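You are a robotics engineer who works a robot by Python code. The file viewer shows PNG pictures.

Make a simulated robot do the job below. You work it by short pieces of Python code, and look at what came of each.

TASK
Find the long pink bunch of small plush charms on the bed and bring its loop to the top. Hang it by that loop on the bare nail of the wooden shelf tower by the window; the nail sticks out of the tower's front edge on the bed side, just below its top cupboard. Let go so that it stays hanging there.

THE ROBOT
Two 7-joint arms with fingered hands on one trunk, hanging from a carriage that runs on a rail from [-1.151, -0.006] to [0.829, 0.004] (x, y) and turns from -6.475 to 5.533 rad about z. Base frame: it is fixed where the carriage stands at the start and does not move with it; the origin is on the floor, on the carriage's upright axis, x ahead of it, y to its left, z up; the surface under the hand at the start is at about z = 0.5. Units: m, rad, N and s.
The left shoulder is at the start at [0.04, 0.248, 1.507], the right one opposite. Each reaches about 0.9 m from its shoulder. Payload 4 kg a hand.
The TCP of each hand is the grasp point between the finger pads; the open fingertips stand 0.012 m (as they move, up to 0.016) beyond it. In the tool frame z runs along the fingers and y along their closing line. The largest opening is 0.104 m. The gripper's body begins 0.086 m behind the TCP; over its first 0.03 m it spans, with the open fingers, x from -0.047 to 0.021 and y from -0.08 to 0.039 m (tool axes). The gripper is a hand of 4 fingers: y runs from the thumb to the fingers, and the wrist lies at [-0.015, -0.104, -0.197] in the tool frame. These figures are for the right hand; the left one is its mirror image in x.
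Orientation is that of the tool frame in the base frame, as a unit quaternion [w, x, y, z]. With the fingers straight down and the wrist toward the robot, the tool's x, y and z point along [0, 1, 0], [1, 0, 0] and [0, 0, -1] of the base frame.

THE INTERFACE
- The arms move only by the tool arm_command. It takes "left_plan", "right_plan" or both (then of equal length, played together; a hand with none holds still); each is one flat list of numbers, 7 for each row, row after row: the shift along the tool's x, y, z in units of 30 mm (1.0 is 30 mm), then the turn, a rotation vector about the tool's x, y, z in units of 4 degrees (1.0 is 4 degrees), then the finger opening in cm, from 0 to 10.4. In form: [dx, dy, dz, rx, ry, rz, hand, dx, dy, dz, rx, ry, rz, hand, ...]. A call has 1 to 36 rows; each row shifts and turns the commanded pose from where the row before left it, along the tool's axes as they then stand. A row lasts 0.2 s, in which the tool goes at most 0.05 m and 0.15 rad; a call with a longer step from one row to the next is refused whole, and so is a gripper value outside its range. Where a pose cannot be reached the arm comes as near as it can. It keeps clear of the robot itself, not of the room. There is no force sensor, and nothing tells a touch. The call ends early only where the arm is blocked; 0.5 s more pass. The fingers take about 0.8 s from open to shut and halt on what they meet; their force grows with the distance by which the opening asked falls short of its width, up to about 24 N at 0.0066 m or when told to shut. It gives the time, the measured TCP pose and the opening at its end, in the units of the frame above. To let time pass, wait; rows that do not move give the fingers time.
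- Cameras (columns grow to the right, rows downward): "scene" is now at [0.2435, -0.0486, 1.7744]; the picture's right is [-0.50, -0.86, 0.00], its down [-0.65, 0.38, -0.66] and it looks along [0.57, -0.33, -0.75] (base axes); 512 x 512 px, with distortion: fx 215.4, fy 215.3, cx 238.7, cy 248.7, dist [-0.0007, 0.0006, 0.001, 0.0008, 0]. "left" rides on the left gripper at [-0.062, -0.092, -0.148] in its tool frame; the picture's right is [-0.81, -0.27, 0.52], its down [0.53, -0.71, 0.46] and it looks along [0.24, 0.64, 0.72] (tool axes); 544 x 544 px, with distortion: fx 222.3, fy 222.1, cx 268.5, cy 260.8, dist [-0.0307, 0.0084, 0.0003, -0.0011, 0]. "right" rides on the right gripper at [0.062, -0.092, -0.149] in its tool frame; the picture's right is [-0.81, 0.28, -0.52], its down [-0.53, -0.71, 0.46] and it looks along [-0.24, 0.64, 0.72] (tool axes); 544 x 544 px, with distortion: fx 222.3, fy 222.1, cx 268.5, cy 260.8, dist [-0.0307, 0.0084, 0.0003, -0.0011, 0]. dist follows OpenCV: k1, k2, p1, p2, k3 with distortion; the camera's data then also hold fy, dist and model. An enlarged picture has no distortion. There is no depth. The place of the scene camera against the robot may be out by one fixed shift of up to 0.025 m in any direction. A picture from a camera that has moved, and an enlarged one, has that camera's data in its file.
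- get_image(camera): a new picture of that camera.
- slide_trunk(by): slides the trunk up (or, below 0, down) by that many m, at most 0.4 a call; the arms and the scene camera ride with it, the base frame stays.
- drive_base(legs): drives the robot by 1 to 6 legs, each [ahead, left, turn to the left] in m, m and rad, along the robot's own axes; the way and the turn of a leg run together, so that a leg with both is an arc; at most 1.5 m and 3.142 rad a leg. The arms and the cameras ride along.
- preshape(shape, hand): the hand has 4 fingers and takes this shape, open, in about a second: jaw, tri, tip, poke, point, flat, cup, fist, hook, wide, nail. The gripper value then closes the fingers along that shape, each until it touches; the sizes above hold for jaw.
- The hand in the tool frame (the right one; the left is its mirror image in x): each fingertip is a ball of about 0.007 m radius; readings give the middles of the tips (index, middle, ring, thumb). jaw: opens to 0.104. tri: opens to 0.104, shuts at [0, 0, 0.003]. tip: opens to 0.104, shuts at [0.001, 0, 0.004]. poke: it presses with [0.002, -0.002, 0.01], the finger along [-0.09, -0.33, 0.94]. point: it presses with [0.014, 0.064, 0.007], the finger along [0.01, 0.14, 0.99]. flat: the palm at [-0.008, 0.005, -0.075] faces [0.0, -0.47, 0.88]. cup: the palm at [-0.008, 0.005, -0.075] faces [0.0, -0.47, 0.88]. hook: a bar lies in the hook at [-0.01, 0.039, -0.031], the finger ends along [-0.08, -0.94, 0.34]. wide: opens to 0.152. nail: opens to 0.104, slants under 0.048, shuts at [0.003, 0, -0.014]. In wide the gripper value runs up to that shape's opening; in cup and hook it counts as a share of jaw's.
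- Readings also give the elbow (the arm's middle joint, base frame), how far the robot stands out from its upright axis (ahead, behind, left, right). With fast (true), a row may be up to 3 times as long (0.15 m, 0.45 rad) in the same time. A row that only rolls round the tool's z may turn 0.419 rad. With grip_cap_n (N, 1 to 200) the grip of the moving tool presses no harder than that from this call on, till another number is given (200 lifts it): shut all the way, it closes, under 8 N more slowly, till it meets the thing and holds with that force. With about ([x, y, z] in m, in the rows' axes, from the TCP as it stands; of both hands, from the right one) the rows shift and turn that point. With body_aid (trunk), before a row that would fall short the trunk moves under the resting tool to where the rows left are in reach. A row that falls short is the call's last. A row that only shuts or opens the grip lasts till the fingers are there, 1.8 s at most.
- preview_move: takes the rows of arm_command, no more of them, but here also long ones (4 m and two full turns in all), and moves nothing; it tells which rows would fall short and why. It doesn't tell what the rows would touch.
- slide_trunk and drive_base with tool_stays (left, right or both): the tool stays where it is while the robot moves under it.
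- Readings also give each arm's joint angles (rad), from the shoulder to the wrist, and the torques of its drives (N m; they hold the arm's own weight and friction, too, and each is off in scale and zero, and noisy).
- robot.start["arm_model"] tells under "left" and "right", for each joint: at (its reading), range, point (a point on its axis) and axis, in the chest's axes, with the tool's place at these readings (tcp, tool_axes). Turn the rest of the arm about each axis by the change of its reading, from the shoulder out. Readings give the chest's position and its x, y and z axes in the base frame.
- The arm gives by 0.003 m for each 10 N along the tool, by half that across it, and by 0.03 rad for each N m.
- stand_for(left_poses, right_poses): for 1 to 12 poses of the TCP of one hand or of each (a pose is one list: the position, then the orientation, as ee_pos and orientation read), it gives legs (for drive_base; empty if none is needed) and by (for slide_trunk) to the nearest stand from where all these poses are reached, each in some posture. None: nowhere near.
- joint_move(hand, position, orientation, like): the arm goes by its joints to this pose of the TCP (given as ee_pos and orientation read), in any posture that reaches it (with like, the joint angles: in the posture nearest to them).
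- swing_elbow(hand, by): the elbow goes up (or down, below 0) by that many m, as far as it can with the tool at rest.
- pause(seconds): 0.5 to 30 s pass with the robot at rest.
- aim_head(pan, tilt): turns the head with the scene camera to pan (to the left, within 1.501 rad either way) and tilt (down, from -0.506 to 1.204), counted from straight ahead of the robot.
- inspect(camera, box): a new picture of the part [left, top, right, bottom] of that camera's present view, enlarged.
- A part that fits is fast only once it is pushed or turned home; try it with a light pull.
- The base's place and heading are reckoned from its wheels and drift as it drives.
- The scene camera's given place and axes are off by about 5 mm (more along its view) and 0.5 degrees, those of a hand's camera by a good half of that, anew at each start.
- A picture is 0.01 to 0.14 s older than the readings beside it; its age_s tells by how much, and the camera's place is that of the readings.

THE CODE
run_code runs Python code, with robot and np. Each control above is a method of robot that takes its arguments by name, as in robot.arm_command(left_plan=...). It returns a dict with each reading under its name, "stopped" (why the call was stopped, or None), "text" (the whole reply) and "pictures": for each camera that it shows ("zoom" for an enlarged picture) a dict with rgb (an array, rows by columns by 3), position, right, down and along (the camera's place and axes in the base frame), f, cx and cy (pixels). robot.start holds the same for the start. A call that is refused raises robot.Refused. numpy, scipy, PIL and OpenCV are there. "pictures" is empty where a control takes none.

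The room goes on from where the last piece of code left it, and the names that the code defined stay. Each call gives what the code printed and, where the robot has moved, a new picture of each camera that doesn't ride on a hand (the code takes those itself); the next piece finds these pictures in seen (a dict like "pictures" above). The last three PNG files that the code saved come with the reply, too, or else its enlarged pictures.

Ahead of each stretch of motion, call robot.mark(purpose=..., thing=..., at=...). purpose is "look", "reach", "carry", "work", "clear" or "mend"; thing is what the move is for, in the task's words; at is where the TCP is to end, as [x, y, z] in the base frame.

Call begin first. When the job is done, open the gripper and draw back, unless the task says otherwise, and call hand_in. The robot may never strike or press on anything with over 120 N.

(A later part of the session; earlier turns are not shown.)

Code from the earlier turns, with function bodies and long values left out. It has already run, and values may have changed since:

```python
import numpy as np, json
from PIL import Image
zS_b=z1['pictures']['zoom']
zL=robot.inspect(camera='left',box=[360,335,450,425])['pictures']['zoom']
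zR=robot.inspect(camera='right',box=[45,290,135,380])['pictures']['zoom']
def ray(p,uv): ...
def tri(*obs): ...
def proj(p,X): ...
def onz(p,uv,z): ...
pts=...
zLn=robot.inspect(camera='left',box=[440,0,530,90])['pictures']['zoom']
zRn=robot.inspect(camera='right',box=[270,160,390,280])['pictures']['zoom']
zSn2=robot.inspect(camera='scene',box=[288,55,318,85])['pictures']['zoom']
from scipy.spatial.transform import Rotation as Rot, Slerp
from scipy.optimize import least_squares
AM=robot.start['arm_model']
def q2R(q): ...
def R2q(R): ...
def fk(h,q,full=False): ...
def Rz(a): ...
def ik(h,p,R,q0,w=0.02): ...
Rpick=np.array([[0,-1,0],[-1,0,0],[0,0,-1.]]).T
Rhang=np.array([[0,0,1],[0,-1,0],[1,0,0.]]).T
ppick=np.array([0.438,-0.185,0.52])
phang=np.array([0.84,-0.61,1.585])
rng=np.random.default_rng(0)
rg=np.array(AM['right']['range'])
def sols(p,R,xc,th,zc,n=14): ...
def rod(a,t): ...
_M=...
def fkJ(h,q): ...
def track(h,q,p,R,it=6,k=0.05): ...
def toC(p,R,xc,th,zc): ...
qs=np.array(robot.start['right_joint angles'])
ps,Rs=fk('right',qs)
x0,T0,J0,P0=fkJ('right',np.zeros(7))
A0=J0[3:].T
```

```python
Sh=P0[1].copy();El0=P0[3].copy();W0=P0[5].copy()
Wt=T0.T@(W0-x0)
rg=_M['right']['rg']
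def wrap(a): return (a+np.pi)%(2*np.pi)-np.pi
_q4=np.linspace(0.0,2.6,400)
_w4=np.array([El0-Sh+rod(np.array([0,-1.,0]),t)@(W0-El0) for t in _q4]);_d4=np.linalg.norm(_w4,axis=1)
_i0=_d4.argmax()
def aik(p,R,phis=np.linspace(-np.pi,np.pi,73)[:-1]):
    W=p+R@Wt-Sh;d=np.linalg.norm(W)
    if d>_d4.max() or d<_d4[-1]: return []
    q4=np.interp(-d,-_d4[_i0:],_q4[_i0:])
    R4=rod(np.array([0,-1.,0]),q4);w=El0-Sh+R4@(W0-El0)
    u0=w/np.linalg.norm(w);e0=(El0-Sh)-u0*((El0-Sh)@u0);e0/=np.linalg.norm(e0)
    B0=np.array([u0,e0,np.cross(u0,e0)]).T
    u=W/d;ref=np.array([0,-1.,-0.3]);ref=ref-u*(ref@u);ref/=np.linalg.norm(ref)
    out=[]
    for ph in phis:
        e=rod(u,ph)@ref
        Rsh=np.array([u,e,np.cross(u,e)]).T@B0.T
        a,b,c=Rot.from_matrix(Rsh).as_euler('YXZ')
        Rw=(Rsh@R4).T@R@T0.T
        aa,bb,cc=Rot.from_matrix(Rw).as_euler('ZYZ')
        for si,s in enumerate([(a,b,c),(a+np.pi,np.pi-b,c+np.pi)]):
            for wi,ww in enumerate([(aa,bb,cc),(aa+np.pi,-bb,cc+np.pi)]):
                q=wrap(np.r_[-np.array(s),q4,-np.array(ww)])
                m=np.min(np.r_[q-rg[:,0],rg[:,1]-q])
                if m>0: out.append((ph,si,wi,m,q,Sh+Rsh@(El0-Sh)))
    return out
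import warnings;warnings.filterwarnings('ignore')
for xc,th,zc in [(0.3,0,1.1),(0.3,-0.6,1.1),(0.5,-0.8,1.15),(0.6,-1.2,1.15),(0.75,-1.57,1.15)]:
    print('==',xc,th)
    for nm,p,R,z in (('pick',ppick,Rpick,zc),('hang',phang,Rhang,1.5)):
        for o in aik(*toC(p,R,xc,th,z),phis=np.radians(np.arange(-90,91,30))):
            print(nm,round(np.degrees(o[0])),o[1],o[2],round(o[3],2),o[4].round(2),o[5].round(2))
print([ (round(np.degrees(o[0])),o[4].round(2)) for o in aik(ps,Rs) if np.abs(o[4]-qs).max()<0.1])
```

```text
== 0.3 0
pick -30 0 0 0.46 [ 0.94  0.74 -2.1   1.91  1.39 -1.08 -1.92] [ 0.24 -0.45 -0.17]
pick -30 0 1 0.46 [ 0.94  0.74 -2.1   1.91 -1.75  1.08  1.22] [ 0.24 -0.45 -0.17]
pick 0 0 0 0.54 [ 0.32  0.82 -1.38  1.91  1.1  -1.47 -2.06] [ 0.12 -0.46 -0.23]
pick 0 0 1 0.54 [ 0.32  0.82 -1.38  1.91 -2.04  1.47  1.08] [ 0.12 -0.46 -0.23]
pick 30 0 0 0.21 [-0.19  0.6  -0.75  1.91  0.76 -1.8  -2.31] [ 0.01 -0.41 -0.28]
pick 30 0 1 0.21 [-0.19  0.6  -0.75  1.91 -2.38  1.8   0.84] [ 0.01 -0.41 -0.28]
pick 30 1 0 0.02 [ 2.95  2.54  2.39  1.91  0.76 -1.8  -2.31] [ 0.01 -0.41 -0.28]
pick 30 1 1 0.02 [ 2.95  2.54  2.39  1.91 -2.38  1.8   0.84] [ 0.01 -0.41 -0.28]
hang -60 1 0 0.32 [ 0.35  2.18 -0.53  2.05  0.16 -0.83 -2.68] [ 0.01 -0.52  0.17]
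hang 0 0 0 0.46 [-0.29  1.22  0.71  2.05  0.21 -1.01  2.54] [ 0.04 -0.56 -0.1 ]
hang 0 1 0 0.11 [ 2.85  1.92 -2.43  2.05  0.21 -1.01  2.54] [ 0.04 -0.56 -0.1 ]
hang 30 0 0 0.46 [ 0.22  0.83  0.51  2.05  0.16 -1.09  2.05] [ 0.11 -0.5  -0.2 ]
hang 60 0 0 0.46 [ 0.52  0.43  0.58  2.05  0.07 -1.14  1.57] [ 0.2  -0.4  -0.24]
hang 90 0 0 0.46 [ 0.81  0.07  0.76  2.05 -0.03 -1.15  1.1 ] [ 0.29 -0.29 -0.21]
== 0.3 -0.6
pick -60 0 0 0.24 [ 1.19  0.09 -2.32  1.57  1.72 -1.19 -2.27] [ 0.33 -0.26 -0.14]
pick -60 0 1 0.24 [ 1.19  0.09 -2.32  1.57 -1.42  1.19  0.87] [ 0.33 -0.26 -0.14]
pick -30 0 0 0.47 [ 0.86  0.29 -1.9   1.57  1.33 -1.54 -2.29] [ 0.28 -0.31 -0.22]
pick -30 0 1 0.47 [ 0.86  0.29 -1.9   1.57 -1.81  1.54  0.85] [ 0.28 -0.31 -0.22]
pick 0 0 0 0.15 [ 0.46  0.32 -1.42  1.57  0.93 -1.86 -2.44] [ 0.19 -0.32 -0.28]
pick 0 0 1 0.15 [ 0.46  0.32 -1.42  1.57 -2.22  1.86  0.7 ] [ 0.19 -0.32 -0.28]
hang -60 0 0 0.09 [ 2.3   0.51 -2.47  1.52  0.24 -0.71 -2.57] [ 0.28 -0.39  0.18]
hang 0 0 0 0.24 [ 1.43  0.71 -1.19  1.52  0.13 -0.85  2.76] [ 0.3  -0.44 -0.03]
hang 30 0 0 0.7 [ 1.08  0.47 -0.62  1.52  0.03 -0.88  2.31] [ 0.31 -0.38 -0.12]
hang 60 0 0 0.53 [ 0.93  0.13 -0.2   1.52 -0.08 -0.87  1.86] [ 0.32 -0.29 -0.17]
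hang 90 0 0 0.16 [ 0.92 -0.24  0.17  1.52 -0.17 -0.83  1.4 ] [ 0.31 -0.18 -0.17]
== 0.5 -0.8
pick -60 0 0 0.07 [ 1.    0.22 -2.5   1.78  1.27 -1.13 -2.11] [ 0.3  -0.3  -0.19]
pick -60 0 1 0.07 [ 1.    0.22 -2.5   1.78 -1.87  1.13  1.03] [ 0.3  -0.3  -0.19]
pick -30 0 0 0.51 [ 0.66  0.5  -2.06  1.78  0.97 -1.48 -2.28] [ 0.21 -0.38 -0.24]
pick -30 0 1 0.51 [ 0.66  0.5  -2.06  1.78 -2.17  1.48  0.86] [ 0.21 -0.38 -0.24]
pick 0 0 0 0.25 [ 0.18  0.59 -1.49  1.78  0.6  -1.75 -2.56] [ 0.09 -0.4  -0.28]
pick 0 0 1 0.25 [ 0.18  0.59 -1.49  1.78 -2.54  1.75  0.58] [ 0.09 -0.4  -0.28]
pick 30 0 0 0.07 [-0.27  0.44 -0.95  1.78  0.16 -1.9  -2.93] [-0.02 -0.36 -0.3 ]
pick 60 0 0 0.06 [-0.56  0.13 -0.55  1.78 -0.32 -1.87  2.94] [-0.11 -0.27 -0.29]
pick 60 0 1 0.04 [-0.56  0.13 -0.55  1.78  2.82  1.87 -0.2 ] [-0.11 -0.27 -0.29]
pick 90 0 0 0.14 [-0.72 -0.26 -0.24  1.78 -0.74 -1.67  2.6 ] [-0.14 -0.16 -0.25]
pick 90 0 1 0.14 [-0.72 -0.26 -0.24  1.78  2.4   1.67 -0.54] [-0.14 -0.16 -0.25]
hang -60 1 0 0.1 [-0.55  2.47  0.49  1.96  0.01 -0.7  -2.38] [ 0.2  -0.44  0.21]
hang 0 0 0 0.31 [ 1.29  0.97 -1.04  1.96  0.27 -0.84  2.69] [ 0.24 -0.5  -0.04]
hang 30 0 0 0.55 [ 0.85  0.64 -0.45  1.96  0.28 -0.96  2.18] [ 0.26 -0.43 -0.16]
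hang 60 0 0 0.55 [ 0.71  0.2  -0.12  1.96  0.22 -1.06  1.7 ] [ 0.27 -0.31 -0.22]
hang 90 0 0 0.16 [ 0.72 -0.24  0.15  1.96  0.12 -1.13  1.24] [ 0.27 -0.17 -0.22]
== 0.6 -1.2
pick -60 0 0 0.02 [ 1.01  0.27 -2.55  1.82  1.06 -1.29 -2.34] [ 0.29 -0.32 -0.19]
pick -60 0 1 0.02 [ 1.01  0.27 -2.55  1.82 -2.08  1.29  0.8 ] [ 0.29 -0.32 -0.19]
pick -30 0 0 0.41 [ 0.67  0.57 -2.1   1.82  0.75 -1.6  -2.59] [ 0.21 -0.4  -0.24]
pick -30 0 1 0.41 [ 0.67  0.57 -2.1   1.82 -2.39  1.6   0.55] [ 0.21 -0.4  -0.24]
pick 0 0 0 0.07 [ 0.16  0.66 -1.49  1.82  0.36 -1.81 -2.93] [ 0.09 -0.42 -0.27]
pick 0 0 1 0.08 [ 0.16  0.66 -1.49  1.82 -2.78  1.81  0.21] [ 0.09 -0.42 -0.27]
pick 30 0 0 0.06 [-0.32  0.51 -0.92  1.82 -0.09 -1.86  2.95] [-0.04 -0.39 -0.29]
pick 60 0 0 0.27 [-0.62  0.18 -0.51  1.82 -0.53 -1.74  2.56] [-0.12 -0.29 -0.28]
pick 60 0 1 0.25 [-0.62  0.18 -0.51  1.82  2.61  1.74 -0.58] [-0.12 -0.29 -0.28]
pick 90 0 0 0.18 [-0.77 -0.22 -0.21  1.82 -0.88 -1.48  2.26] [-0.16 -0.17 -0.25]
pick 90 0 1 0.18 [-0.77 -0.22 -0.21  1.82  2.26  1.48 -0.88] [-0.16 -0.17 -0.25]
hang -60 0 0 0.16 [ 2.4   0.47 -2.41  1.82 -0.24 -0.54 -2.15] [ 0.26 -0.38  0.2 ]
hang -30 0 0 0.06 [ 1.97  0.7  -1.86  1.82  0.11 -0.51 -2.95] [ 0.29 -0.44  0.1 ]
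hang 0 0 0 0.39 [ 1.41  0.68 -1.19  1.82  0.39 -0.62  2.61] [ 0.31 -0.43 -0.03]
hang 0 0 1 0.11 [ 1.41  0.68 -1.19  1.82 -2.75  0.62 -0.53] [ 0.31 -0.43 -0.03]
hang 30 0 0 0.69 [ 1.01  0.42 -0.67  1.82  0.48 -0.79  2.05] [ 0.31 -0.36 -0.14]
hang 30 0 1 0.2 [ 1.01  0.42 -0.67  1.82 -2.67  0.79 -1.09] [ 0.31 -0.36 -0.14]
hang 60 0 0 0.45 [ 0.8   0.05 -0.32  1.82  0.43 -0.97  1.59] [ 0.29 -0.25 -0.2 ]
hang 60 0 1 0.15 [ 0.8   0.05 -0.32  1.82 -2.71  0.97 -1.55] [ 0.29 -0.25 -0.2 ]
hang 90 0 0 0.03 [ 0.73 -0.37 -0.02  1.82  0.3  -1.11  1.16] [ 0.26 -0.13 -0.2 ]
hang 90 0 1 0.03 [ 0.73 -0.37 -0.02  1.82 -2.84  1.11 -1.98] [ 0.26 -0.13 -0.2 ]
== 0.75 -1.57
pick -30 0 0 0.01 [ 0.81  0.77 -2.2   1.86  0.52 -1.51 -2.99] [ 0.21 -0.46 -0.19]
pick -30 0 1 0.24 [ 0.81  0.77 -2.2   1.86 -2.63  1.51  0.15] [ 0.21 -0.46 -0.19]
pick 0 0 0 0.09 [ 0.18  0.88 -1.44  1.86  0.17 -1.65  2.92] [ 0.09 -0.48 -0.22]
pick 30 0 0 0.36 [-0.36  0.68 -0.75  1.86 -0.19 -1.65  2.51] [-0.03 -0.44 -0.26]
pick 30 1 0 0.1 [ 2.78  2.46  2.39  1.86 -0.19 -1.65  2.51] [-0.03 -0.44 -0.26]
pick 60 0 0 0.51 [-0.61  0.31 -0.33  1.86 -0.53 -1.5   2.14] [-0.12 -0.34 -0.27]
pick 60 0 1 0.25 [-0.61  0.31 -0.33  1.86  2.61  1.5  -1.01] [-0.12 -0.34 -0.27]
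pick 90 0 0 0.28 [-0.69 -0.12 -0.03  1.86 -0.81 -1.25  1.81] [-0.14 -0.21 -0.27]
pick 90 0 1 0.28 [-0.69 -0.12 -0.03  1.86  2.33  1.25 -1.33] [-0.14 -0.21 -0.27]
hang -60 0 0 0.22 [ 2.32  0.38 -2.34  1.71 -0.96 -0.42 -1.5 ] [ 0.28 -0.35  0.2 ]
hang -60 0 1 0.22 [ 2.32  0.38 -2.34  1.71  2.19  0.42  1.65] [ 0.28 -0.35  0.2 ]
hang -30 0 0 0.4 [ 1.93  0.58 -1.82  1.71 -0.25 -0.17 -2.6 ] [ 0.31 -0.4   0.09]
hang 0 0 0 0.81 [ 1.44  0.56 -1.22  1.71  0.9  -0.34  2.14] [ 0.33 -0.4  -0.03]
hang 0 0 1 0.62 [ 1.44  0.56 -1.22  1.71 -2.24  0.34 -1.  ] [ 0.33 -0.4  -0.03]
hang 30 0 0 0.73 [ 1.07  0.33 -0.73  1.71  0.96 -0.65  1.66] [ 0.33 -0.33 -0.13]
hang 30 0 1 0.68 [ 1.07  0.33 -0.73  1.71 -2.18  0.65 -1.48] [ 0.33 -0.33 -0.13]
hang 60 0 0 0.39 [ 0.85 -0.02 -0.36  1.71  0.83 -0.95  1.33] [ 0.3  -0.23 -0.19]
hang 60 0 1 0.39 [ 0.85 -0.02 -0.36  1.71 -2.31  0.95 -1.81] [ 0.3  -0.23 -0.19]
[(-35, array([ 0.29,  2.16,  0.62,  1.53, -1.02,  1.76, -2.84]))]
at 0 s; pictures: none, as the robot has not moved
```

```python
ph=np.radians(np.arange(-60,70,10))
def best(p,R,xc,th,z):
    o=[o for o in aik(*toC(p,R,xc,th,z),phis=ph) if o[1]==0 and o[2]==1 and o[4][4]<0]
    return max(o,key=lambda o:o[3]) if o else None
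for th in (-1.1,-1.25,-1.4,-1.57):
  for xc in (0.45,0.55,0.65,0.75):
    s=''
    for zc in (1.1,1.2):
        b=best(ppick,Rpick,xc,th,zc); s+=f' pick{zc} '+(f'{b[3]:.2f} {b[4].round(1)}' if b else 'none')
    b=best(phang,Rhang,xc,th,1.55); s+=' hang '+(f'{b[3]:.2f} {b[4].round(1)}' if b else 'none')
    print(th,xc,s)
```

```text
-1.1 0.45  pick1.1 0.36 [ 1.   0.2 -2.2  1.7 -1.9  1.5  0.8] pick1.2 0.45 [ 0.7  0.1 -2.1  1.3 -2.1  1.5  0.6] hang none
-1.1 0.55  pick1.1 0.35 [ 0.9  0.5 -2.2  2.  -2.2  1.6  0.8] pick1.2 0.50 [ 0.6  0.4 -2.1  1.6 -2.3  1.5  0.6] hang 0.03 [ 0.7  0.2 -0.4  1.8 -2.8  0.8 -1.4]
-1.1 0.65  pick1.1 0.34 [ 0.6  0.8 -2.   2.1 -2.5  1.7  0.6] pick1.2 0.39 [ 0.6  0.6 -2.2  1.7 -2.4  1.4  0.6] hang 0.25 [ 0.6  0.3 -0.2  2.  -2.6  0.9 -1.5]
-1.1 0.75  pick1.1 0.20 [ 0.7  1.  -2.3  2.1 -2.7  1.5  0.6] pick1.2 0.23 [ 0.6  0.8 -2.3  1.7 -2.6  1.2  0.7] hang 0.34 [ 0.6  1.1 -0.4  2.2 -2.5  0.5 -1. ]
-1.25 0.45  pick1.1 0.39 [ 0.9  0.1 -2.2  1.7 -2.   1.6  0.6] pick1.2 0.45 [ 0.7  0.1 -2.1  1.3 -2.2  1.6  0.4] hang none
-1.25 0.55  pick1.1 0.35 [ 0.9  0.4 -2.2  1.9 -2.2  1.7  0.6] pick1.2 0.43 [ 0.6  0.4 -2.   1.5 -2.4  1.6  0.4] hang 0.07 [ 0.8  0.  -0.5  1.7 -2.8  0.8 -1.4]
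-1.25 0.65  pick1.1 0.36 [ 0.8  0.7 -2.2  2.1 -2.4  1.6  0.6] pick1.2 0.38 [ 0.6  0.6 -2.1  1.7 -2.5  1.5  0.5] hang 0.27 [ 0.7  0.2 -0.4  1.9 -2.6  0.8 -1.5]
-1.25 0.75  pick1.1 0.20 [ 0.7  1.  -2.2  2.1 -2.7  1.5  0.4] pick1.2 0.28 [ 0.7  0.8 -2.3  1.7 -2.6  1.3  0.5] hang 0.47 [ 0.8  0.8 -0.5  2.  -2.4  0.6 -1.2]
-1.4 0.45  pick1.1 0.31 [ 0.9  0.  -2.2  1.6 -2.   1.7  0.5] pick1.2 0.39 [ 0.6 -0.  -2.1  1.2 -2.2  1.6  0.3] hang none
-1.4 0.55  pick1.1 0.29 [ 1.   0.3 -2.3  1.9 -2.1  1.6  0.6] pick1.2 0.41 [ 0.7  0.2 -2.2  1.5 -2.3  1.5  0.4] hang 0.13 [ 0.9 -0.1 -0.6  1.5 -2.7  0.7 -1.5]
-1.4 0.65  pick1.1 0.30 [ 0.8  0.7 -2.1  2.  -2.5  1.7  0.4] pick1.2 0.34 [ 0.6  0.5 -2.1  1.6 -2.5  1.5  0.3] hang 0.32 [ 0.9  0.2 -0.6  1.7 -2.5  0.7 -1.4]
-1.4 0.75  pick1.1 0.21 [ 0.9  0.9 -2.4  2.1 -2.6  1.5  0.4] pick1.2 0.26 [ 0.7  0.7 -2.2  1.7 -2.6  1.4  0.3] hang 0.56 [ 0.8  0.5 -0.6  1.9 -2.3  0.6 -1.4]
-1.57 0.45  pick1.1 0.28 [ 1.  -0.1 -2.2  1.5 -2.   1.7  0.4] pick1.2 0.31 [ 0.5 -0.1 -1.9  1.1 -2.5  1.7  0.1] hang 0.05 [ 1.4 -0.3 -1.3  0.8 -2.8  0.3 -0.7]
-1.57 0.55  pick1.1 0.31 [ 0.9  0.2 -2.2  1.8 -2.2  1.7  0.4] pick1.2 0.41 [ 0.7  0.2 -2.1  1.4 -2.4  1.6  0.2] hang 0.24 [ 1.1 -0.1 -0.9  1.3 -2.6  0.5 -1.3]
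-1.57 0.65  pick1.1 0.33 [ 0.9  0.5 -2.2  2.  -2.4  1.7  0.3] pick1.2 0.34 [ 0.7  0.4 -2.2  1.6 -2.5  1.5  0.2] hang 0.41 [ 0.9  0.  -0.7  1.6 -2.4  0.6 -1.5]
-1.57 0.75  pick1.1 0.26 [ 0.9  0.8 -2.2  2.  -2.6  1.6  0.2] pick1.2 0.22 [ 0.7  0.7 -2.2  1.7 -2.6  1.4  0.1] hang 0.66 [ 1.   0.3 -0.7  1.7 -2.2  0.6 -1.5]
at 0 s; pictures: none, as the robot has not moved
```

```python
xc,th,zc=0.70,-1.45,1.2
ppre=ppick+[0,0,0.13]
for o in aik(*toC(ppre,Rpick,xc,th,zc),phis=np.radians(np.arange(-40,11,10))):
    if o[1]==0 and o[2]==1:
        print(round(np.degrees(o[0])),round(o[3],2),o[4].round(2))
        xs=np.array([fk('right',qs+(o[4]-qs)*s)[0] for s in np.linspace(0,1,11)])
        d=xs[-1]-xs[0];d/=np.linalg.norm(d)
        print('   dev',np.linalg.norm(np.cross(xs-xs[0],d),axis=1).max().round(2))
b=best(ppre,Rpick,xc,th,zc)
for s in np.linspace(0,1,11):
    x,R,P=fk('right',qs+(b[4]-qs)*s,True)
    print((Rz(th)@x+[xc,0,zc]).round(2),(Rz(th)@R[:,2]).round(2),(Rz(th)@P[3]+[xc,0,zc]).round(2))
```

```text
-40 0.16 [ 1.06  0.71 -2.41  2.15 -2.41  1.6   0.46]
   dev 0.23
-30 0.31 [ 0.9   0.82 -2.22  2.15 -2.51  1.69  0.34]
   dev 0.24
-20 0.23 [ 0.69  0.9  -1.99  2.15 -2.62  1.77  0.22]
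   dev 0.25
-10 0.11 [ 0.44  0.94 -1.72  2.15 -2.75  1.84  0.08]
   dev 0.26
[ 0.33 -0.38  1.46] [ 0. -0. -1.] [ 0.2  -0.07  1.4 ]
[ 0.26 -0.42  1.37] [ 0.2   0.14 -0.97] [ 0.17 -0.08  1.35]
[ 0.22 -0.45  1.25] [ 0.36  0.21 -0.91] [ 0.15 -0.09  1.31]
[ 0.21 -0.46  1.12] [ 0.45  0.24 -0.86] [ 0.14 -0.11  1.26]
[ 0.22 -0.45  1.  ] [ 0.47  0.27 -0.84] [ 0.14 -0.13  1.22]
[ 0.26 -0.43  0.89] [ 0.42  0.31 -0.85] [ 0.14 -0.15  1.17]
[ 0.31 -0.39  0.8 ] [ 0.33  0.33 -0.89] [ 0.16 -0.18  1.13]
[ 0.35 -0.34  0.73] [ 0.2   0.32 -0.93] [ 0.18 -0.2   1.1 ]
[ 0.4  -0.29  0.69] [ 0.09  0.25 -0.96] [ 0.2  -0.22  1.07]
[ 0.42 -0.23  0.66] [ 0.01  0.14 -0.99] [ 0.23 -0.25  1.05]
[ 0.44 -0.18  0.65] [ 0. -0. -1.] [ 0.26 -0.27  1.04]
at 0 s; pictures: none, as the robot has not moved
```

```python
def brief(r):
    for k in ('stopped','time','right_ee_pos','right_orientation','right_width','right_joint angles','right_elbow','left_ee_pos','robot x, y, heading','chest position','head pan, tilt'):
        if k in r: print(k,r[k])
robot.mark(purpose='reach',thing='bunch of plush charms',at=[0.438,-0.185,0.52])
a=0.00505+1.45
r=robot.drive_base(legs=[[0,0,-1.45],[0.70*np.cos(a),0.70*np.sin(a),0]])
print(r['text'])
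S1=robot.get_image(camera='scene')['pictures']['scene']
Image.fromarray(S1['rgb']).save('S1.png')
```

```text
time: 7.5
left_ee_pos: [0.7014, -0.4567, 1.8088]
left_orientation: [-0.001, 0.998, 0.064, -0.001]
left_width: 0.1036
left_shape: jaw
left_fingertips: [[-0.0062, 0.0575, 0.0041], [0.0111, 0.0591, 0.0052], [0.0284, 0.0611, 0.0003], [-0.0004, -0.0595, 0.0015]]
left_joint angles: [2.548, -0.113, -1.478, 0.684, -1.396, 1.855, -2.302]
left_joint torques: [13.23, 7.43, 3.8, -5.21, -0.59, -0.52, 0.03]
left_elbow: [0.9132, -0.1896, 1.7726]
right_ee_pos: [0.3352, -0.3769, 1.7719]
right_orientation: [0.0, 0.998, 0.063, 0.0]
right_width: 0.1038
right_shape: jaw
right_fingertips: [[0.0064, 0.0578, 0.0023], [-0.0113, 0.0585, 0.0032], [-0.027, 0.0586, -0.0005], [-0.0002, -0.0587, 0.0017]]
right_joint angles: [0.293, 2.164, 0.616, 1.534, -1.014, 1.758, -2.84]
right_joint torques: [3.35, 10.94, 4.91, -4.32, 0.06, -0.79, 0.01]
right_elbow: [0.1983, -0.0696, 1.7035]
trunk travel left (down, up): [-0.629, 0.134]
robot x, y, heading: [0.7013, 0.0064, -1.442]
stands out: [0.531, 0.094, 0.311, 0.584]
chest position: [0.7053, 0.0044, 1.5077]
chest axes: [[0.1271, -0.9919, 0.0], [0.9919, 0.1271, -0.0001], [0.0001, 0.0, 1.0]]
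head pan, tilt: [-0.527, 0.855]
at 7 s; pictures: scene, S1.png
```

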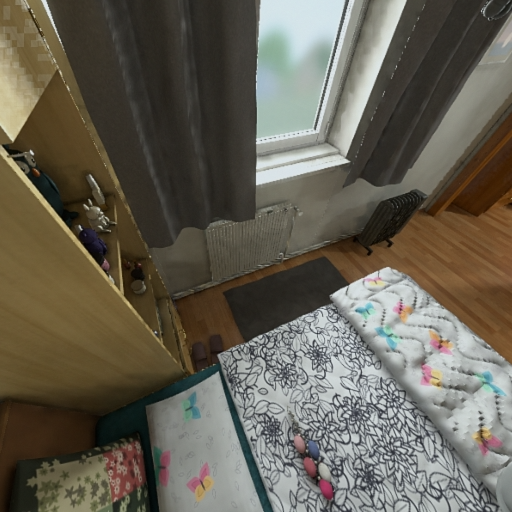

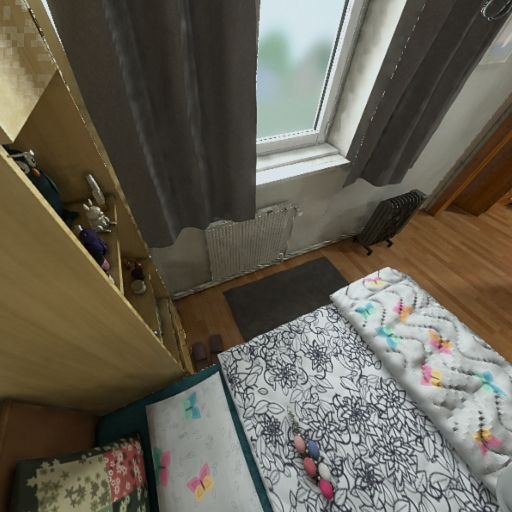

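```python
def zoom(cam,X,half,p=None):
    if p is None: p=robot.get_image(camera=cam)['pictures'][cam]
    u,v=proj(p,X);n=p['rgb'].shape[0]
    u=float(np.clip(u,half,n-half));v=float(np.clip(v,half,n-half))
    return robot.inspect(camera=cam,box=[int(u-half),int(v-half),int(u+half),int(v+half)])['pictures']['zoom']
def save(p,name): Image.fromarray(p['rgb'] if isinstance(p,dict) else p).save(name)
nail=np.array([0.848,-0.61,1.641])
L1=robot.get_image(camera='left')['pictures']['left'];R1=robot.get_image(camera='right')['pictures']['right']
print(proj(S1,nail),proj(L1,nail),proj(R1,nail))
zS1n=zoom('scene',nail,25,S1)
zS1b=zoom('scene',[0.438,-0.11,0.53],55,S1)
zR1b=zoom('right',[0.438,-0.11,0.53],45,R1)
save(np.hstack([L1['rgb'],R1['rgb']]),'a.png');save(zS1n,'b.png');save(zS1b,'c.png')
```

```text
[ 17.5307 157.3689] [237.3353 288.8339] [36.9493 32.2503]
at 7 s; pictures: a.png, b.png, c.png
```

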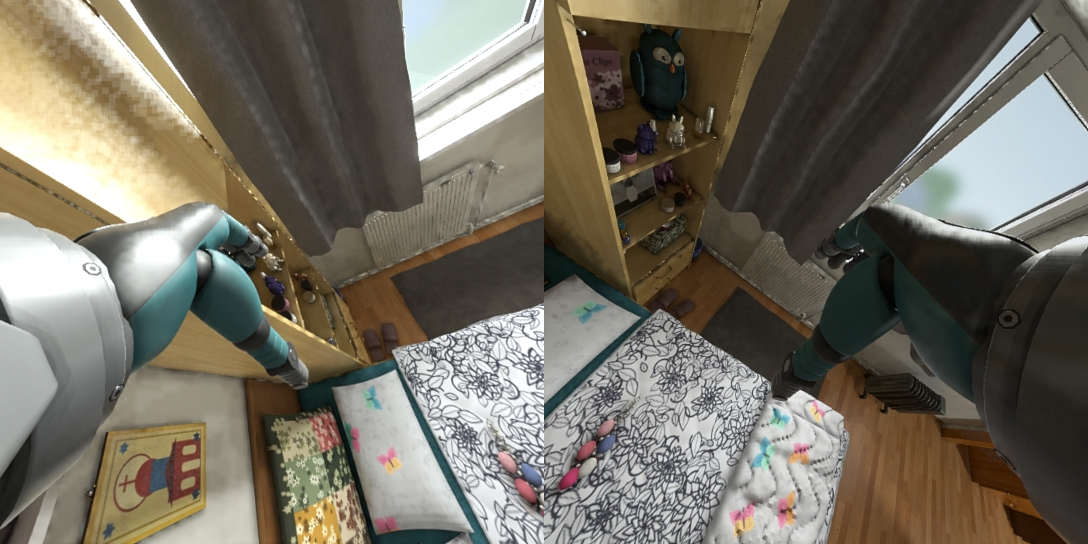

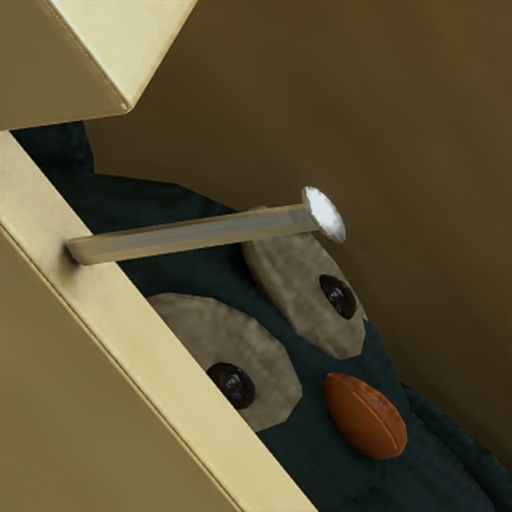

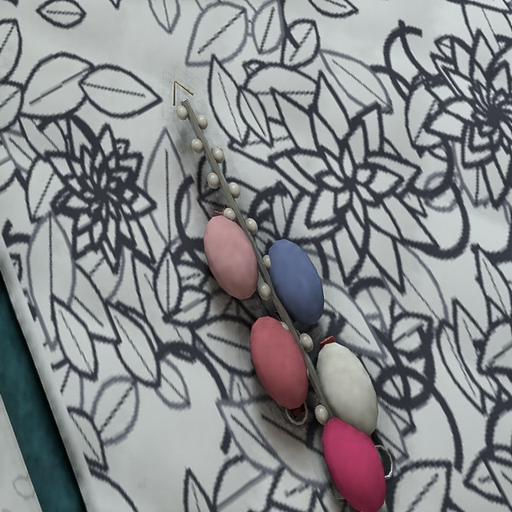

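```python
zR1n=zoom('right',nail,20,R1)
save(zR1n,'a.png');save(zR1b,'b.png')
```

```text
at 7 s; pictures: a.png, b.png
```

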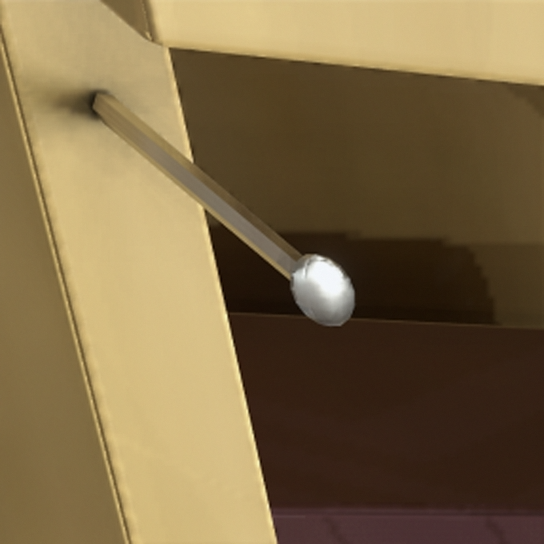

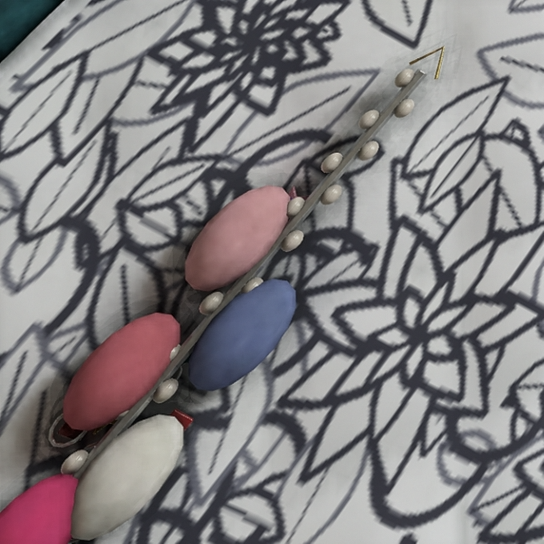

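```python
print('root',tri((zS1n,(75,251)),(zR1n,(99,103))))
print('head',tri((zS1n,(324,214)),(zR1n,(323,290))))
print('door',tri((zS1n,(130,110)),(zR1n,(163,45))))
pts1={'apex':[(174,80),(442,48)],'endA':[(174,105),(411,64)],'endB':[(193,94),(436,78)],'strandtip':[(184,101),(422,73)],'bead_top':[(182,111),(404,77)],'bead_top2':[(202,122),(405,107)],'bead0':[(321,412),(75,462)],'leaftip':[(162,100),(410,52)],'flower':[(348,182),(418,336)]}
for k,v in pts1.items(): print(k,tri((zS1b,v[0]),(zR1b,v[1])))
r=robot.slide_trunk(by=-0.31);brief(r)
S2=robot.get_image(camera='scene')['pictures']['scene']
R2=robot.get_image(camera='right')['pictures']['right'];L2=robot.get_image(camera='left')['pictures']['left']
zS2b=zoom('scene',[0.438,-0.19,0.53],40,S2);zR2b=zoom('right',[0.438,-0.19,0.53],40,R2)
save(zS2b,'a.png');save(zR2b,'b.png')
```

```text
root (array([ 0.8526, -0.5981,  1.6505]), [0.0025, 0.0025])
head (array([ 0.8271, -0.5993,  1.6497]), [0.0023, 0.0023])
door (array([ 0.836 , -0.5944,  1.6658]), [0.0025, 0.0025])
apex (array([ 0.448 , -0.253 ,  0.5819]), [0.0014, 0.0014])
endA (array([ 0.4574, -0.2369,  0.5777]), [0.0008, 0.0008])
endB (array([ 0.4373, -0.2372,  0.583 ]), [0.0008, 0.0008])
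strandtip (array([ 0.4473, -0.2358,  0.5792]), [0.0009, 0.0009])
bead_top (array([ 0.4547, -0.2299,  0.5873]), [0.001, 0.001])
bead_top2 (array([ 0.4407, -0.216 ,  0.5819]), [0.0004, 0.0004])
bead0 (array([ 0.453 , -0.0152,  0.5824]), [0.0018, 0.0018])
leaftip (array([ 0.4642, -0.2433,  0.569 ]), [0.0022, 0.0022])
flower (array([ 0.335 , -0.123 ,  0.5609]), [0.0021, 0.0021])
stopped None
time 11.9
right_ee_pos [0.336, -0.3774, 1.4622]
right_orientation [0.0, 0.998, 0.065, 0.001]
right_width 0.1038
right_joint angles [0.293, 2.162, 0.616, 1.536, -1.016, 1.758, -2.838]
right_elbow [0.2007, -0.0705, 1.393]
left_ee_pos [0.7007, -0.4572, 1.4978]
robot x, y, heading [0.7016, 0.0064, -1.442]
chest position [0.7057, 0.0025, 1.1986]
head pan, tilt [-0.527, 0.855]
at 12 s; pictures: scene, a.png, b.png
```

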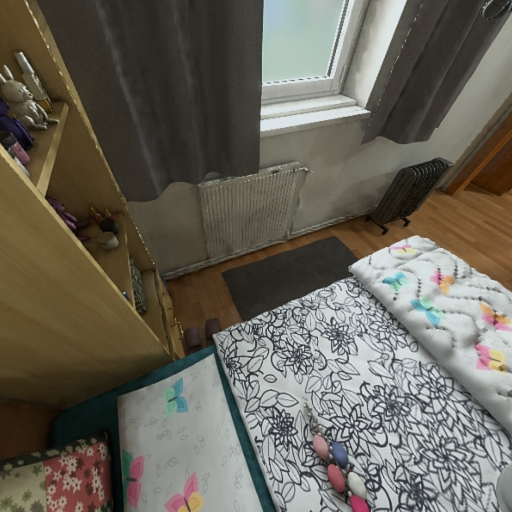

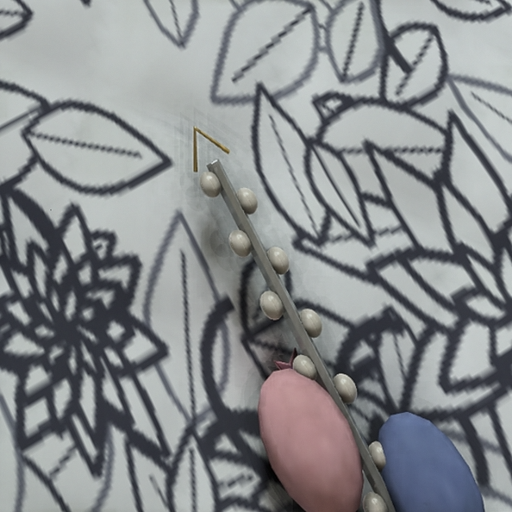

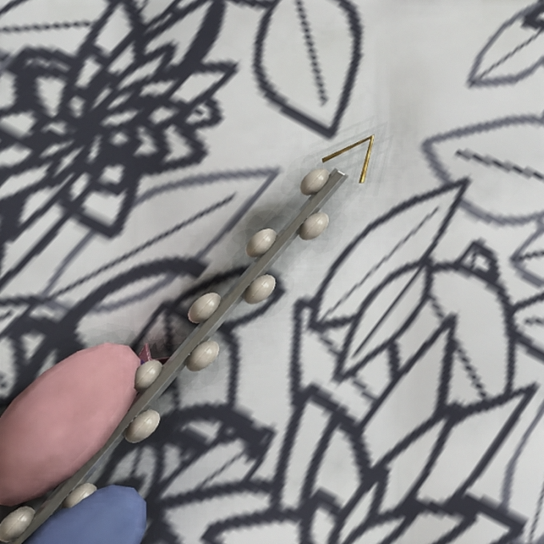

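```python
OBS=[]  # (point, cam, stand, picture, uv)
def add(name,cam,stand,p,uv): OBS.append((name,cam,stand,p,np.array(uv,float)))
for k,v in pts.items():
    if k in('pink','blue','rose','white','magenta'): continue
    add(k,'scene',0,zS_b,v[0]);add(k,'left',0,zL,v[1]);add(k,'right',0,zR,v[2])
for k,v in pts1.items(): add(k,'scene',1,zS1b,v[0]);add(k,'right',1,zR1b,v[1])
pts2={'apex':[(196,128),(373,137)],'endA':[(196,170),(323,161)],'endB':[(228,152),(362,182)],'strandtip':[(212,163),(340,173)],'bead_top':[(210,183),(315,181)],'bead_top2':[(247,201),(314,224)],'leaftip':[(172,163),(333,136)],'b3':[(240,242),(262,242)],'b4':[(278,260),(260,288)],'b5':[(271,304),(205,307)],'b6':[(310,322),(203,356)]}
for k,v in pts2.items(): add(k,'scene',1,zS2b,v[0]);add(k,'right',1,zR2b,v[1])
for k,v in {'b3':[(197,145),(369,118)],'b4':[(219,156),(368,150)],'b5':[(213,180),(331,162)],'b6':[(234,189),(331,193)]}.items(): add(k,'scene',1,zS1b,v[0]);add(k,'right',1,zR1b,v[1])
add('root','scene',0,zSn2,(195,260));add('root','left',0,zLn,(222,167));add('root','right',0,zRn,(344,187));add('root','scene',1,zS1n,(75,251));add('root','right',1,zR1n,(99,103))
add('head','scene',0,zSn2,(290,284));add('head','left',0,zLn,(298,168));add('head','scene',1,zS1n,(324,214));add('head','right',1,zR1n,(323,290))
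add('door','scene',0,zSn2,(257,167));add('door','left',0,zLn,(266,119));add('door','right',0,zRn,(357,181));add('door','scene',1,zS1n,(130,110));add('door','right',1,zR1n,(163,45))
def camR(p): return np.array([p['right'],p['down'],p['along']]).T
def camdir(p,uv):
    o,d=ray(p,uv);return np.linalg.solve(camR(p),d)
def BA(obs,verbose=True,sig=0.0012):
    names=sorted({o[0] for o in obs});ix={n:i for i,n in enumerate(names)}
    X0=np.array([tri(*[(o[3],o[4]) for o in obs if o[0]==n])[0] for n in names])
    ci={'scene':0,'left':1,'right':2}
    D=np.array([camdir(o[3],o[4]) for o in obs]);D/=np.linalg.norm(D,axis=1)[:,None]
    Rm=np.array([camR(o[3]) for o in obs]);Pm=np.array([o[3]['position'] for o in obs])
    C=np.array([ci[o[1]] for o in obs]);St=np.array([o[2] for o in obs]);I=np.array([ix[o[0]] for o in obs])
    pri=np.r_[[0.009]*3,[0.012]*3,[0.005]*3,[0.003]*3,[0.005]*3,[0.003]*3,0.01,0.01,0.01]
    def f(v):
        c=v[:18].reshape(3,6);od=v[18:21];X=v[21:].reshape(-1,3)[I].copy()
        m=St==0;X[m]=X[m]@Rz(od[2]).T+[od[0],od[1],0]
        Xc=np.einsum('nji,nj->ni',Rm,X-Pm)-c[C,3:]
        Xc=Rot.from_rotvec(c[C,:3]).inv().apply(Xc)
        Xc/=np.linalg.norm(Xc,axis=1)[:,None]
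        return np.r_[((Xc-D)/sig).ravel(),v[:21]/pri]
    s=least_squares(f,np.r_[np.zeros(21),X0.ravel()],loss='soft_l1',f_scale=2)
    cov=np.linalg.inv(s.jac.T@s.jac);sd=np.sqrt(np.diag(cov))
    res=np.linalg.norm(s.fun[:-21].reshape(-1,3),axis=1)*sig
    P={n:s.x[21:].reshape(-1,3)[i] for n,i in ix.items()}
    if verbose:
        print('cams',s.x[:18].reshape(3,6),'odo',s.x[18:21],'rms',np.sqrt((res**2).mean()),'max',res.max(),obs[res.argmax()][:3])
        for n,i in ix.items():
            if not n.startswith('_'): print(n,P[n],sd[21:].reshape(-1,3)[i])
    return P,s.x[:18].reshape(3,6),res
P,CAL,res=BA(OBS)
```

```text
cams [[ 0.0023  0.0207  0.0065 -0.0218  0.0085  0.0025]
 [-0.0052  0.0004  0.0057 -0.0026  0.0001 -0.0041]
 [-0.0013  0.0002 -0.0082  0.0005  0.0021  0.0046]] odo [-0.      0.0033 -0.0066] rms 0.001365989955068793 max 0.0033820060992880993 ('leaftip', 'right', 1)
apex [ 0.4389 -0.25    0.4949] [0.0031 0.0033 0.0128]
b3 [ 0.446  -0.1963  0.4927] [0.0032 0.0035 0.0133]
b4 [ 0.4314 -0.1813  0.4931] [0.0032 0.0035 0.0133]
b5 [ 0.446  -0.167   0.4899] [0.0032 0.0036 0.0134]
b6 [ 0.4312 -0.1526  0.4901] [0.0033 0.0037 0.0135]
bead0 [0.4458 0.0057 0.4844] [0.0036 0.0045 0.014 ]
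bead_top [ 0.4459 -0.2252  0.4937] [0.0031 0.0033 0.0128]
bead_top2 [ 0.4314 -0.2104  0.4923] [0.0031 0.0034 0.0128]
door [ 0.8501 -0.6038  1.6526] [0.0051 0.0051 0.004 ]
endA [ 0.4494 -0.2332  0.4915] [0.0031 0.0033 0.0129]
endB [ 0.4278 -0.2331  0.4943] [0.0031 0.0033 0.0128]
flower [ 0.3187 -0.1097  0.4672] [0.0035 0.004  0.0142]
head [ 0.8417 -0.6103  1.6356] [0.005  0.0051 0.0042]
leaftip [ 0.4563 -0.2417  0.4795] [0.0031 0.0033 0.013 ]
root [ 0.8667 -0.6075  1.6369] [0.0052 0.0051 0.0042]
strandtip [ 0.4389 -0.232   0.4921] [0.0031 0.0033 0.0129]
at 12 s; pictures: none, as the robot has not moved
```

```python
def stand(r):
    c=np.array(r['chest position']);A=np.array(r['chest axes']).T;return c,A
c,A=stand(r)
ppre=np.array([0.4385,-0.188,0.64])
cand=[o for o in aik(A.T@(ppre-c),A.T@Rpick,phis=np.radians(np.arange(-45,0,5))) if o[1]==0 and o[2]==1]
for o in cand: print(round(np.degrees(o[0])),round(o[3],2),o[4].round(2))
qpre=max(cand,key=lambda o:o[3])[4]
try:
    r=robot.joint_move(hand='right',position=list(map(float,ppre)),orientation=R2q(Rpick),like=list(map(float,qpre)));brief(r)
    R3=robot.get_image(camera='right')['pictures']['right']
    zR3b=zoom('right',[0.438,-0.19,0.495],60,R3)
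    save(R3,'a.png');save(zR3b,'b.png')
except robot.Refused as e: print('refused',e)
```

```text
-45 0.07 [ 1.12  0.65 -2.5   2.12 -2.37  1.52  0.5 ]
-40 0.15 [ 1.06  0.71 -2.42  2.12 -2.41  1.57  0.45]
-35 0.24 [ 0.98  0.77 -2.33  2.12 -2.46  1.62  0.39]
-30 0.34 [ 0.9   0.82 -2.23  2.12 -2.51  1.66  0.33]
-25 0.29 [ 0.8   0.87 -2.12  2.12 -2.57  1.7   0.27]
-20 0.24 [ 0.69  0.9  -2.    2.12 -2.63  1.74  0.21]
-15 0.18 [ 0.57  0.93 -1.86  2.12 -2.68  1.78  0.14]
-10 0.12 [ 0.44  0.95 -1.72  2.12 -2.75  1.81  0.07]
-5 0.05 [ 0.31  0.95 -1.57  2.12 -2.81  1.83  0.  ]
stopped None
time 17.5
right_ee_pos [0.4383, -0.1869, 0.6406]
right_orientation [0.0, -0.707, 0.708, -0.002]
right_width 0.1038
right_joint angles [0.876, 0.838, -2.203, 2.126, -2.532, 1.672, 0.316]
right_elbow [0.263, -0.2623, 1.0347]
left_ee_pos [0.7008, -0.4571, 1.4973]
robot x, y, heading [0.7016, 0.0064, -1.442]
chest position [0.7054, 0.0035, 1.1975]
head pan, tilt [-0.527, 0.855]
at 18 s; pictures: scene, a.png, b.png
```

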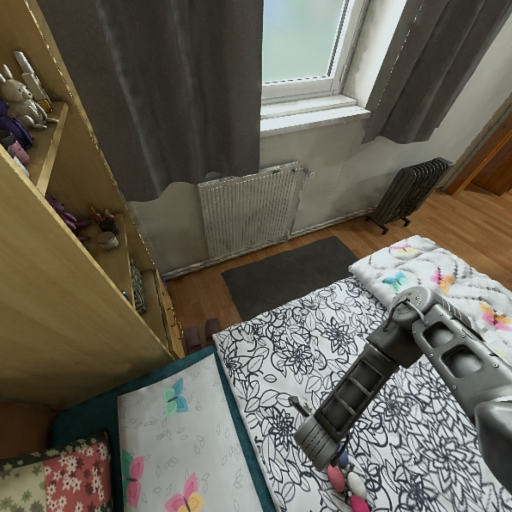

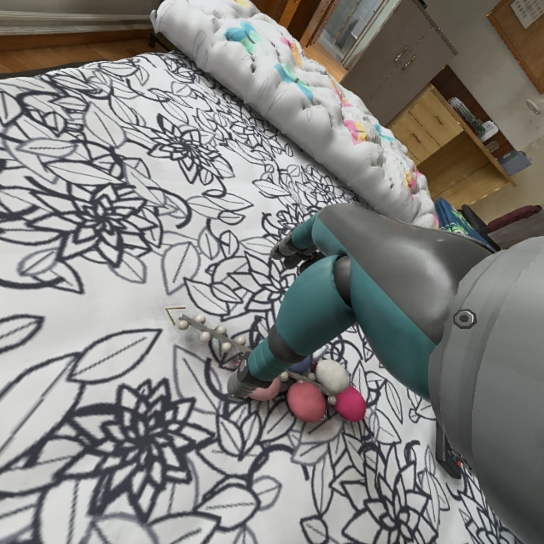

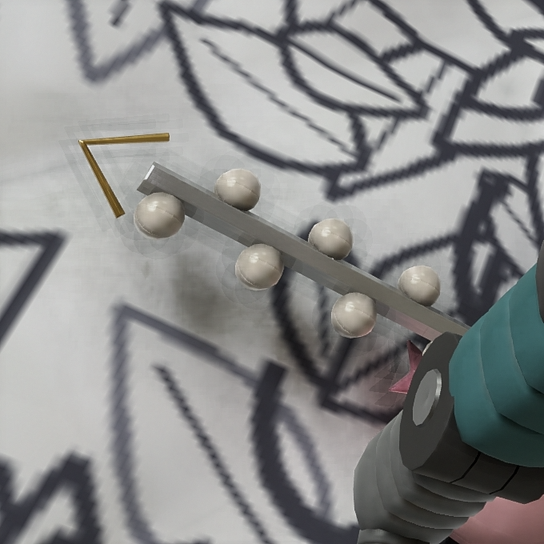

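```python
for k,v in {'apex':(81,142),'endA':(121,215),'endB':(169,137),'strandtip':(147,178),'bead_top':(159,214),'bead_top2':(238,189),'b3':(259,266),'b4':(330,239),'b5':(353,315),'b6':(419,285),'leaftip':(65,236)}.items(): add(k,'right',1,zR3b,v)
# more bed points
add('leaf2','right',1,zR3b,(120,304));add('leaf2','right',1,zR2b,(279,169));add('leaf2','scene',1,zS2b,(180,211));add('leaf2','right',1,zR1b,(378,71));add('leaf2','left',0,zL,(405,190));add('leaf2','scene',0,zS_b,(377,131));add('leaf2','scene',1,zS1b,(168,128))
add('leaf3','right',1,zR3b,(163,5));add('leaf3','right',1,zR2b,(467,180));add('leaf3','scene',1,zS2b,(260,85));add('leaf3','right',1,zR1b,(507,78));add('leaf3','scene',1,zS1b,(214,54))
P,CAL,res=BA(OBS)
zR3c=zoom('right',P['strandtip'],22,R3);save(zR3c,'a.png')
zR3d=zoom('right',[0.44,-0.03,0.5],60,R3);save(zR3d,'b.png')
```

```text
cams [[ 0.0027  0.0132  0.0047 -0.0116  0.0037  0.0007]
 [-0.0038  0.0019  0.007  -0.0008  0.0004 -0.0052]
 [-0.0006  0.     -0.0085 -0.0003  0.0002  0.0047]] odo [-0.0027  0.0069 -0.0095] rms 0.0013896238846791325 max 0.003333240439572446 ('apex', 'right', 0)
apex [ 0.4396 -0.2528  0.5241] [0.0011 0.001  0.0043]
b3 [ 0.4466 -0.1996  0.5252] [0.0012 0.0013 0.0045]
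b4 [ 0.432  -0.1855  0.5249] [0.0013 0.0014 0.004 ]
b5 [ 0.4465 -0.1713  0.5246] [0.0012 0.0014 0.004 ]
b6 [ 0.432  -0.1577  0.5262] [0.0013 0.0015 0.0037]
bead0 [ 0.4454 -0.0021  0.5159] [0.0018 0.0017 0.0068]
bead_top [ 0.4463 -0.2278  0.5244] [0.0011 0.0011 0.0044]
bead_top2 [ 0.432  -0.2136  0.5253] [0.0011 0.0012 0.004 ]
door [ 0.8404 -0.5965  1.6599] [0.002  0.0025 0.0029]
endA [ 0.4498 -0.2354  0.5217] [0.0011 0.0011 0.0045]
endB [ 0.4287 -0.2356  0.5256] [0.0011 0.0011 0.004 ]
flower [ 0.3215 -0.1156  0.4993] [0.0016 0.0018 0.0067]
head [ 0.8322 -0.6028  1.6433] [0.002  0.0025 0.0029]
leaf2 [ 0.4643 -0.2232  0.5064] [0.0011 0.0011 0.005 ]
leaf3 [ 0.3876 -0.2558  0.5056] [0.0014 0.0011 0.0039]
leaftip [ 0.4567 -0.2438  0.5095] [0.0011 0.001  0.0049]
root [ 0.8569 -0.6002  1.6445] [0.0021 0.0027 0.003 ]
strandtip [ 0.4395 -0.2347  0.5229] [0.0011 0.0011 0.0043]
at 18 s; pictures: a.png, b.png
```

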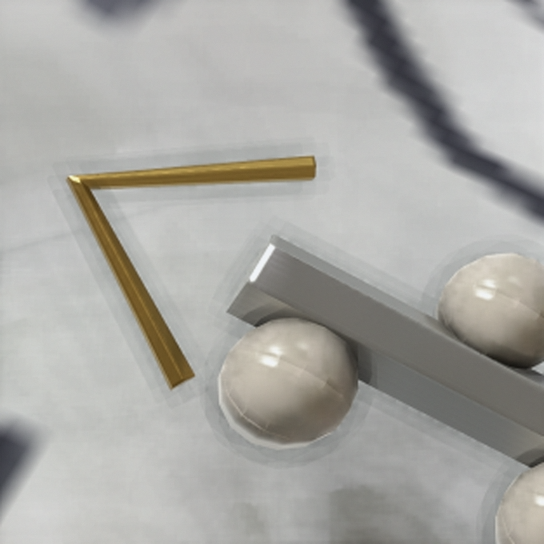

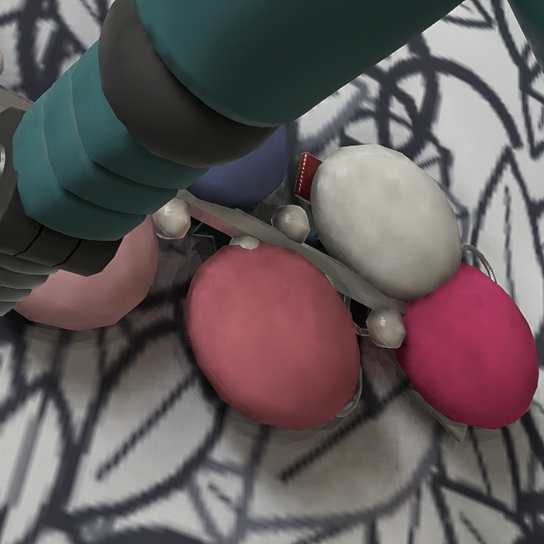

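```python
def pose(r,h='right'): return np.array(r[h+'_ee_pos']),q2R(r[h+'_orientation'])
def rows_from(p0,R0,way):
    out=[];p,R=np.array(p0,float),R0
    for pp,RR,g in way:
        d=R.T@(np.array(pp)-p)/0.03;w=np.degrees(Rot.from_matrix(R.T@RR).as_rotvec())/4
        out+=[*map(float,d),*map(float,w),float(g)];p,R=np.array(pp,float),RR
    return out
def ease(n):
    s=np.linspace(0,1,n+1)[1:];return 0.5*s+0.5*(3*s**2-2*s**3)
def line(p0,R0,p1,R1,g0,g1,n):
    sl=Slerp([0,1],Rot.from_matrix([R0,R1]))
    return [(np.array(p0)+(np.array(p1)-np.array(p0))*s,sl(min(s,1)).as_matrix(),g0+(g1-g0)*s) for s in ease(n)]
p0,R0_=pose(r)
robot.mark(purpose='reach',thing='bunch of plush charms',at=[0.4375,-0.187,0.525])
r=robot.arm_command(right_plan=rows_from(p0,R0_,line(p0,R0_,[0.4375,-0.187,0.572],Rpick,10.4,5.5,5)));brief(r)
print(r['right_fingertips'])
R4=robot.get_image(camera='right')['pictures']['right']
zR4b=zoom('right',[0.439,-0.2,0.524],70,R4)
save(R4,'a.png');save(zR4b,'b.png')
```

```text
stopped None
time 19.0
right_ee_pos [0.4388, -0.1876, 0.5712]
right_orientation [-0.001, -0.707, 0.708, 0.002]
right_width 0.0572
right_joint angles [0.775, 0.723, -2.194, 1.876, -2.545, 1.552, 0.298]
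right_elbow [0.292, -0.2612, 0.9976]
left_ee_pos [0.7008, -0.4571, 1.4973]
robot x, y, heading [0.7016, 0.0064, -1.442]
chest position [0.7056, 0.0034, 1.1976]
head pan, tilt [-0.527, 0.855]
[[0.0058, 0.0343, 0.0039], [-0.0114, 0.0351, 0.0042], [-0.0267, 0.0362, -0.0005], [0.0006, -0.0357, 0.0026]]
at 19 s; pictures: scene, a.png, b.png
```

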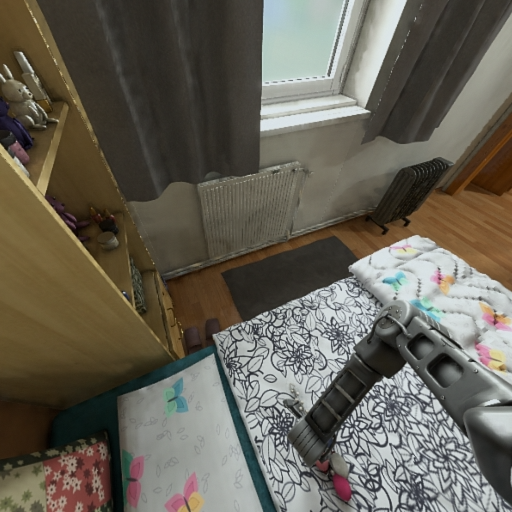

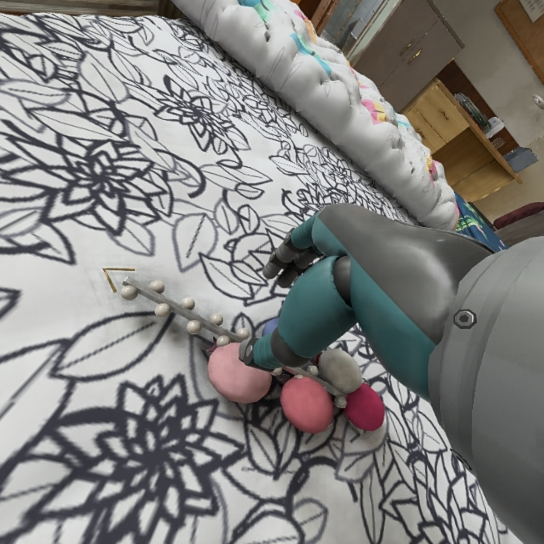

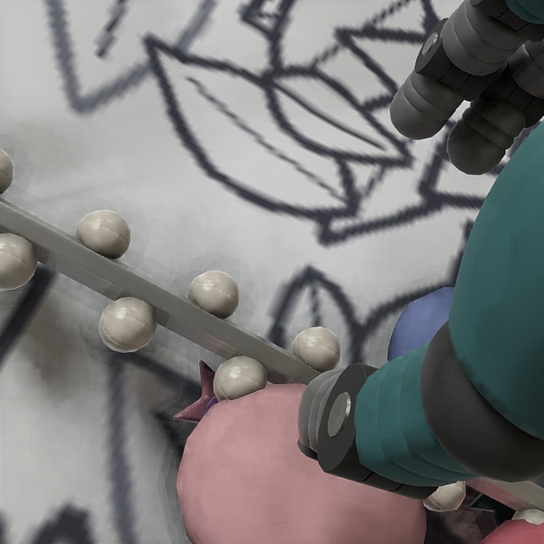

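```python
print({k:v for k,v in R4.items() if k!='rgb'});print({k:v for k,v in zR4b.items() if k!='rgb'});print({k:v for k,v in R3.items() if k!='rgb'})
for k in ('apex','bead_top','b3','b4','b5','b6'): print(k,proj(R3,P[k]),proj(R4,P[k]),proj(zR4b,P[k]))
print(proj(R4,[0.439,-0.2,0.524]))
zR4c=robot.inspect(camera='right',box=[90,230,230,370])['pictures']['zoom'];save(zR4c,'a.png')
```

```text
{'position': array([ 0.5317, -0.2505,  0.7185]), 'right': array([-0.2729,  0.8098,  0.5194]), 'down': array([ 0.7111,  0.5334, -0.458 ]), 'along': array([-0.648 ,  0.2444, -0.7215]), 'f': 222.3, 'cx': 268.5, 'cy': 260.8, 'fy': 222.1, 'dist': array([-0.0307,  0.0084,  0.0003, -0.0011,  0.    ]), 'model': 'radial', 'age_s': 0.037}
{'position': array([ 0.5317, -0.2505,  0.7185]), 'right': array([-0.2729,  0.8098,  0.5194]), 'down': array([ 0.7111,  0.5334, -0.458 ]), 'along': array([-0.648 ,  0.2444, -0.7215]), 'f': 852.7, 'cx': 413.4, 'cy': 68.8, 'age_s': 0.037}
{'position': array([ 0.5296, -0.2498,  0.7881]), 'right': array([-0.2767,  0.8122,  0.5136]), 'down': array([ 0.7145,  0.5313, -0.4553]), 'along': array([-0.6426,  0.2409, -0.7272]), 'f': 222.3, 'cx': 268.5, 'cy': 260.8, 'fy': 222.1, 'dist': array([-0.0307,  0.0084,  0.0003, -0.0011,  0.    ]), 'model': 'radial', 'age_s': 0.019}
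apex [168.0948 308.9319] [182.1605 285.565 ] [ 81.0777 164.2088]
bead_top [185.054 324.523] [203.2464 305.2434] [162.468  239.9092]
b3 [207.0032 335.8038] [229.9723 319.8335] [265.3432 295.9817]
b4 [222.5277 329.9696] [247.6469 313.6067] [333.3426 271.8522]
b5 [227.7191 346.4645] [254.6863 333.5275] [360.3593 348.8289]
b6 [242.1444 339.9364] [270.8832 326.1891] [422.6459 320.4425]
[232.1563 313.0047]
at 19 s; pictures: a.png
```

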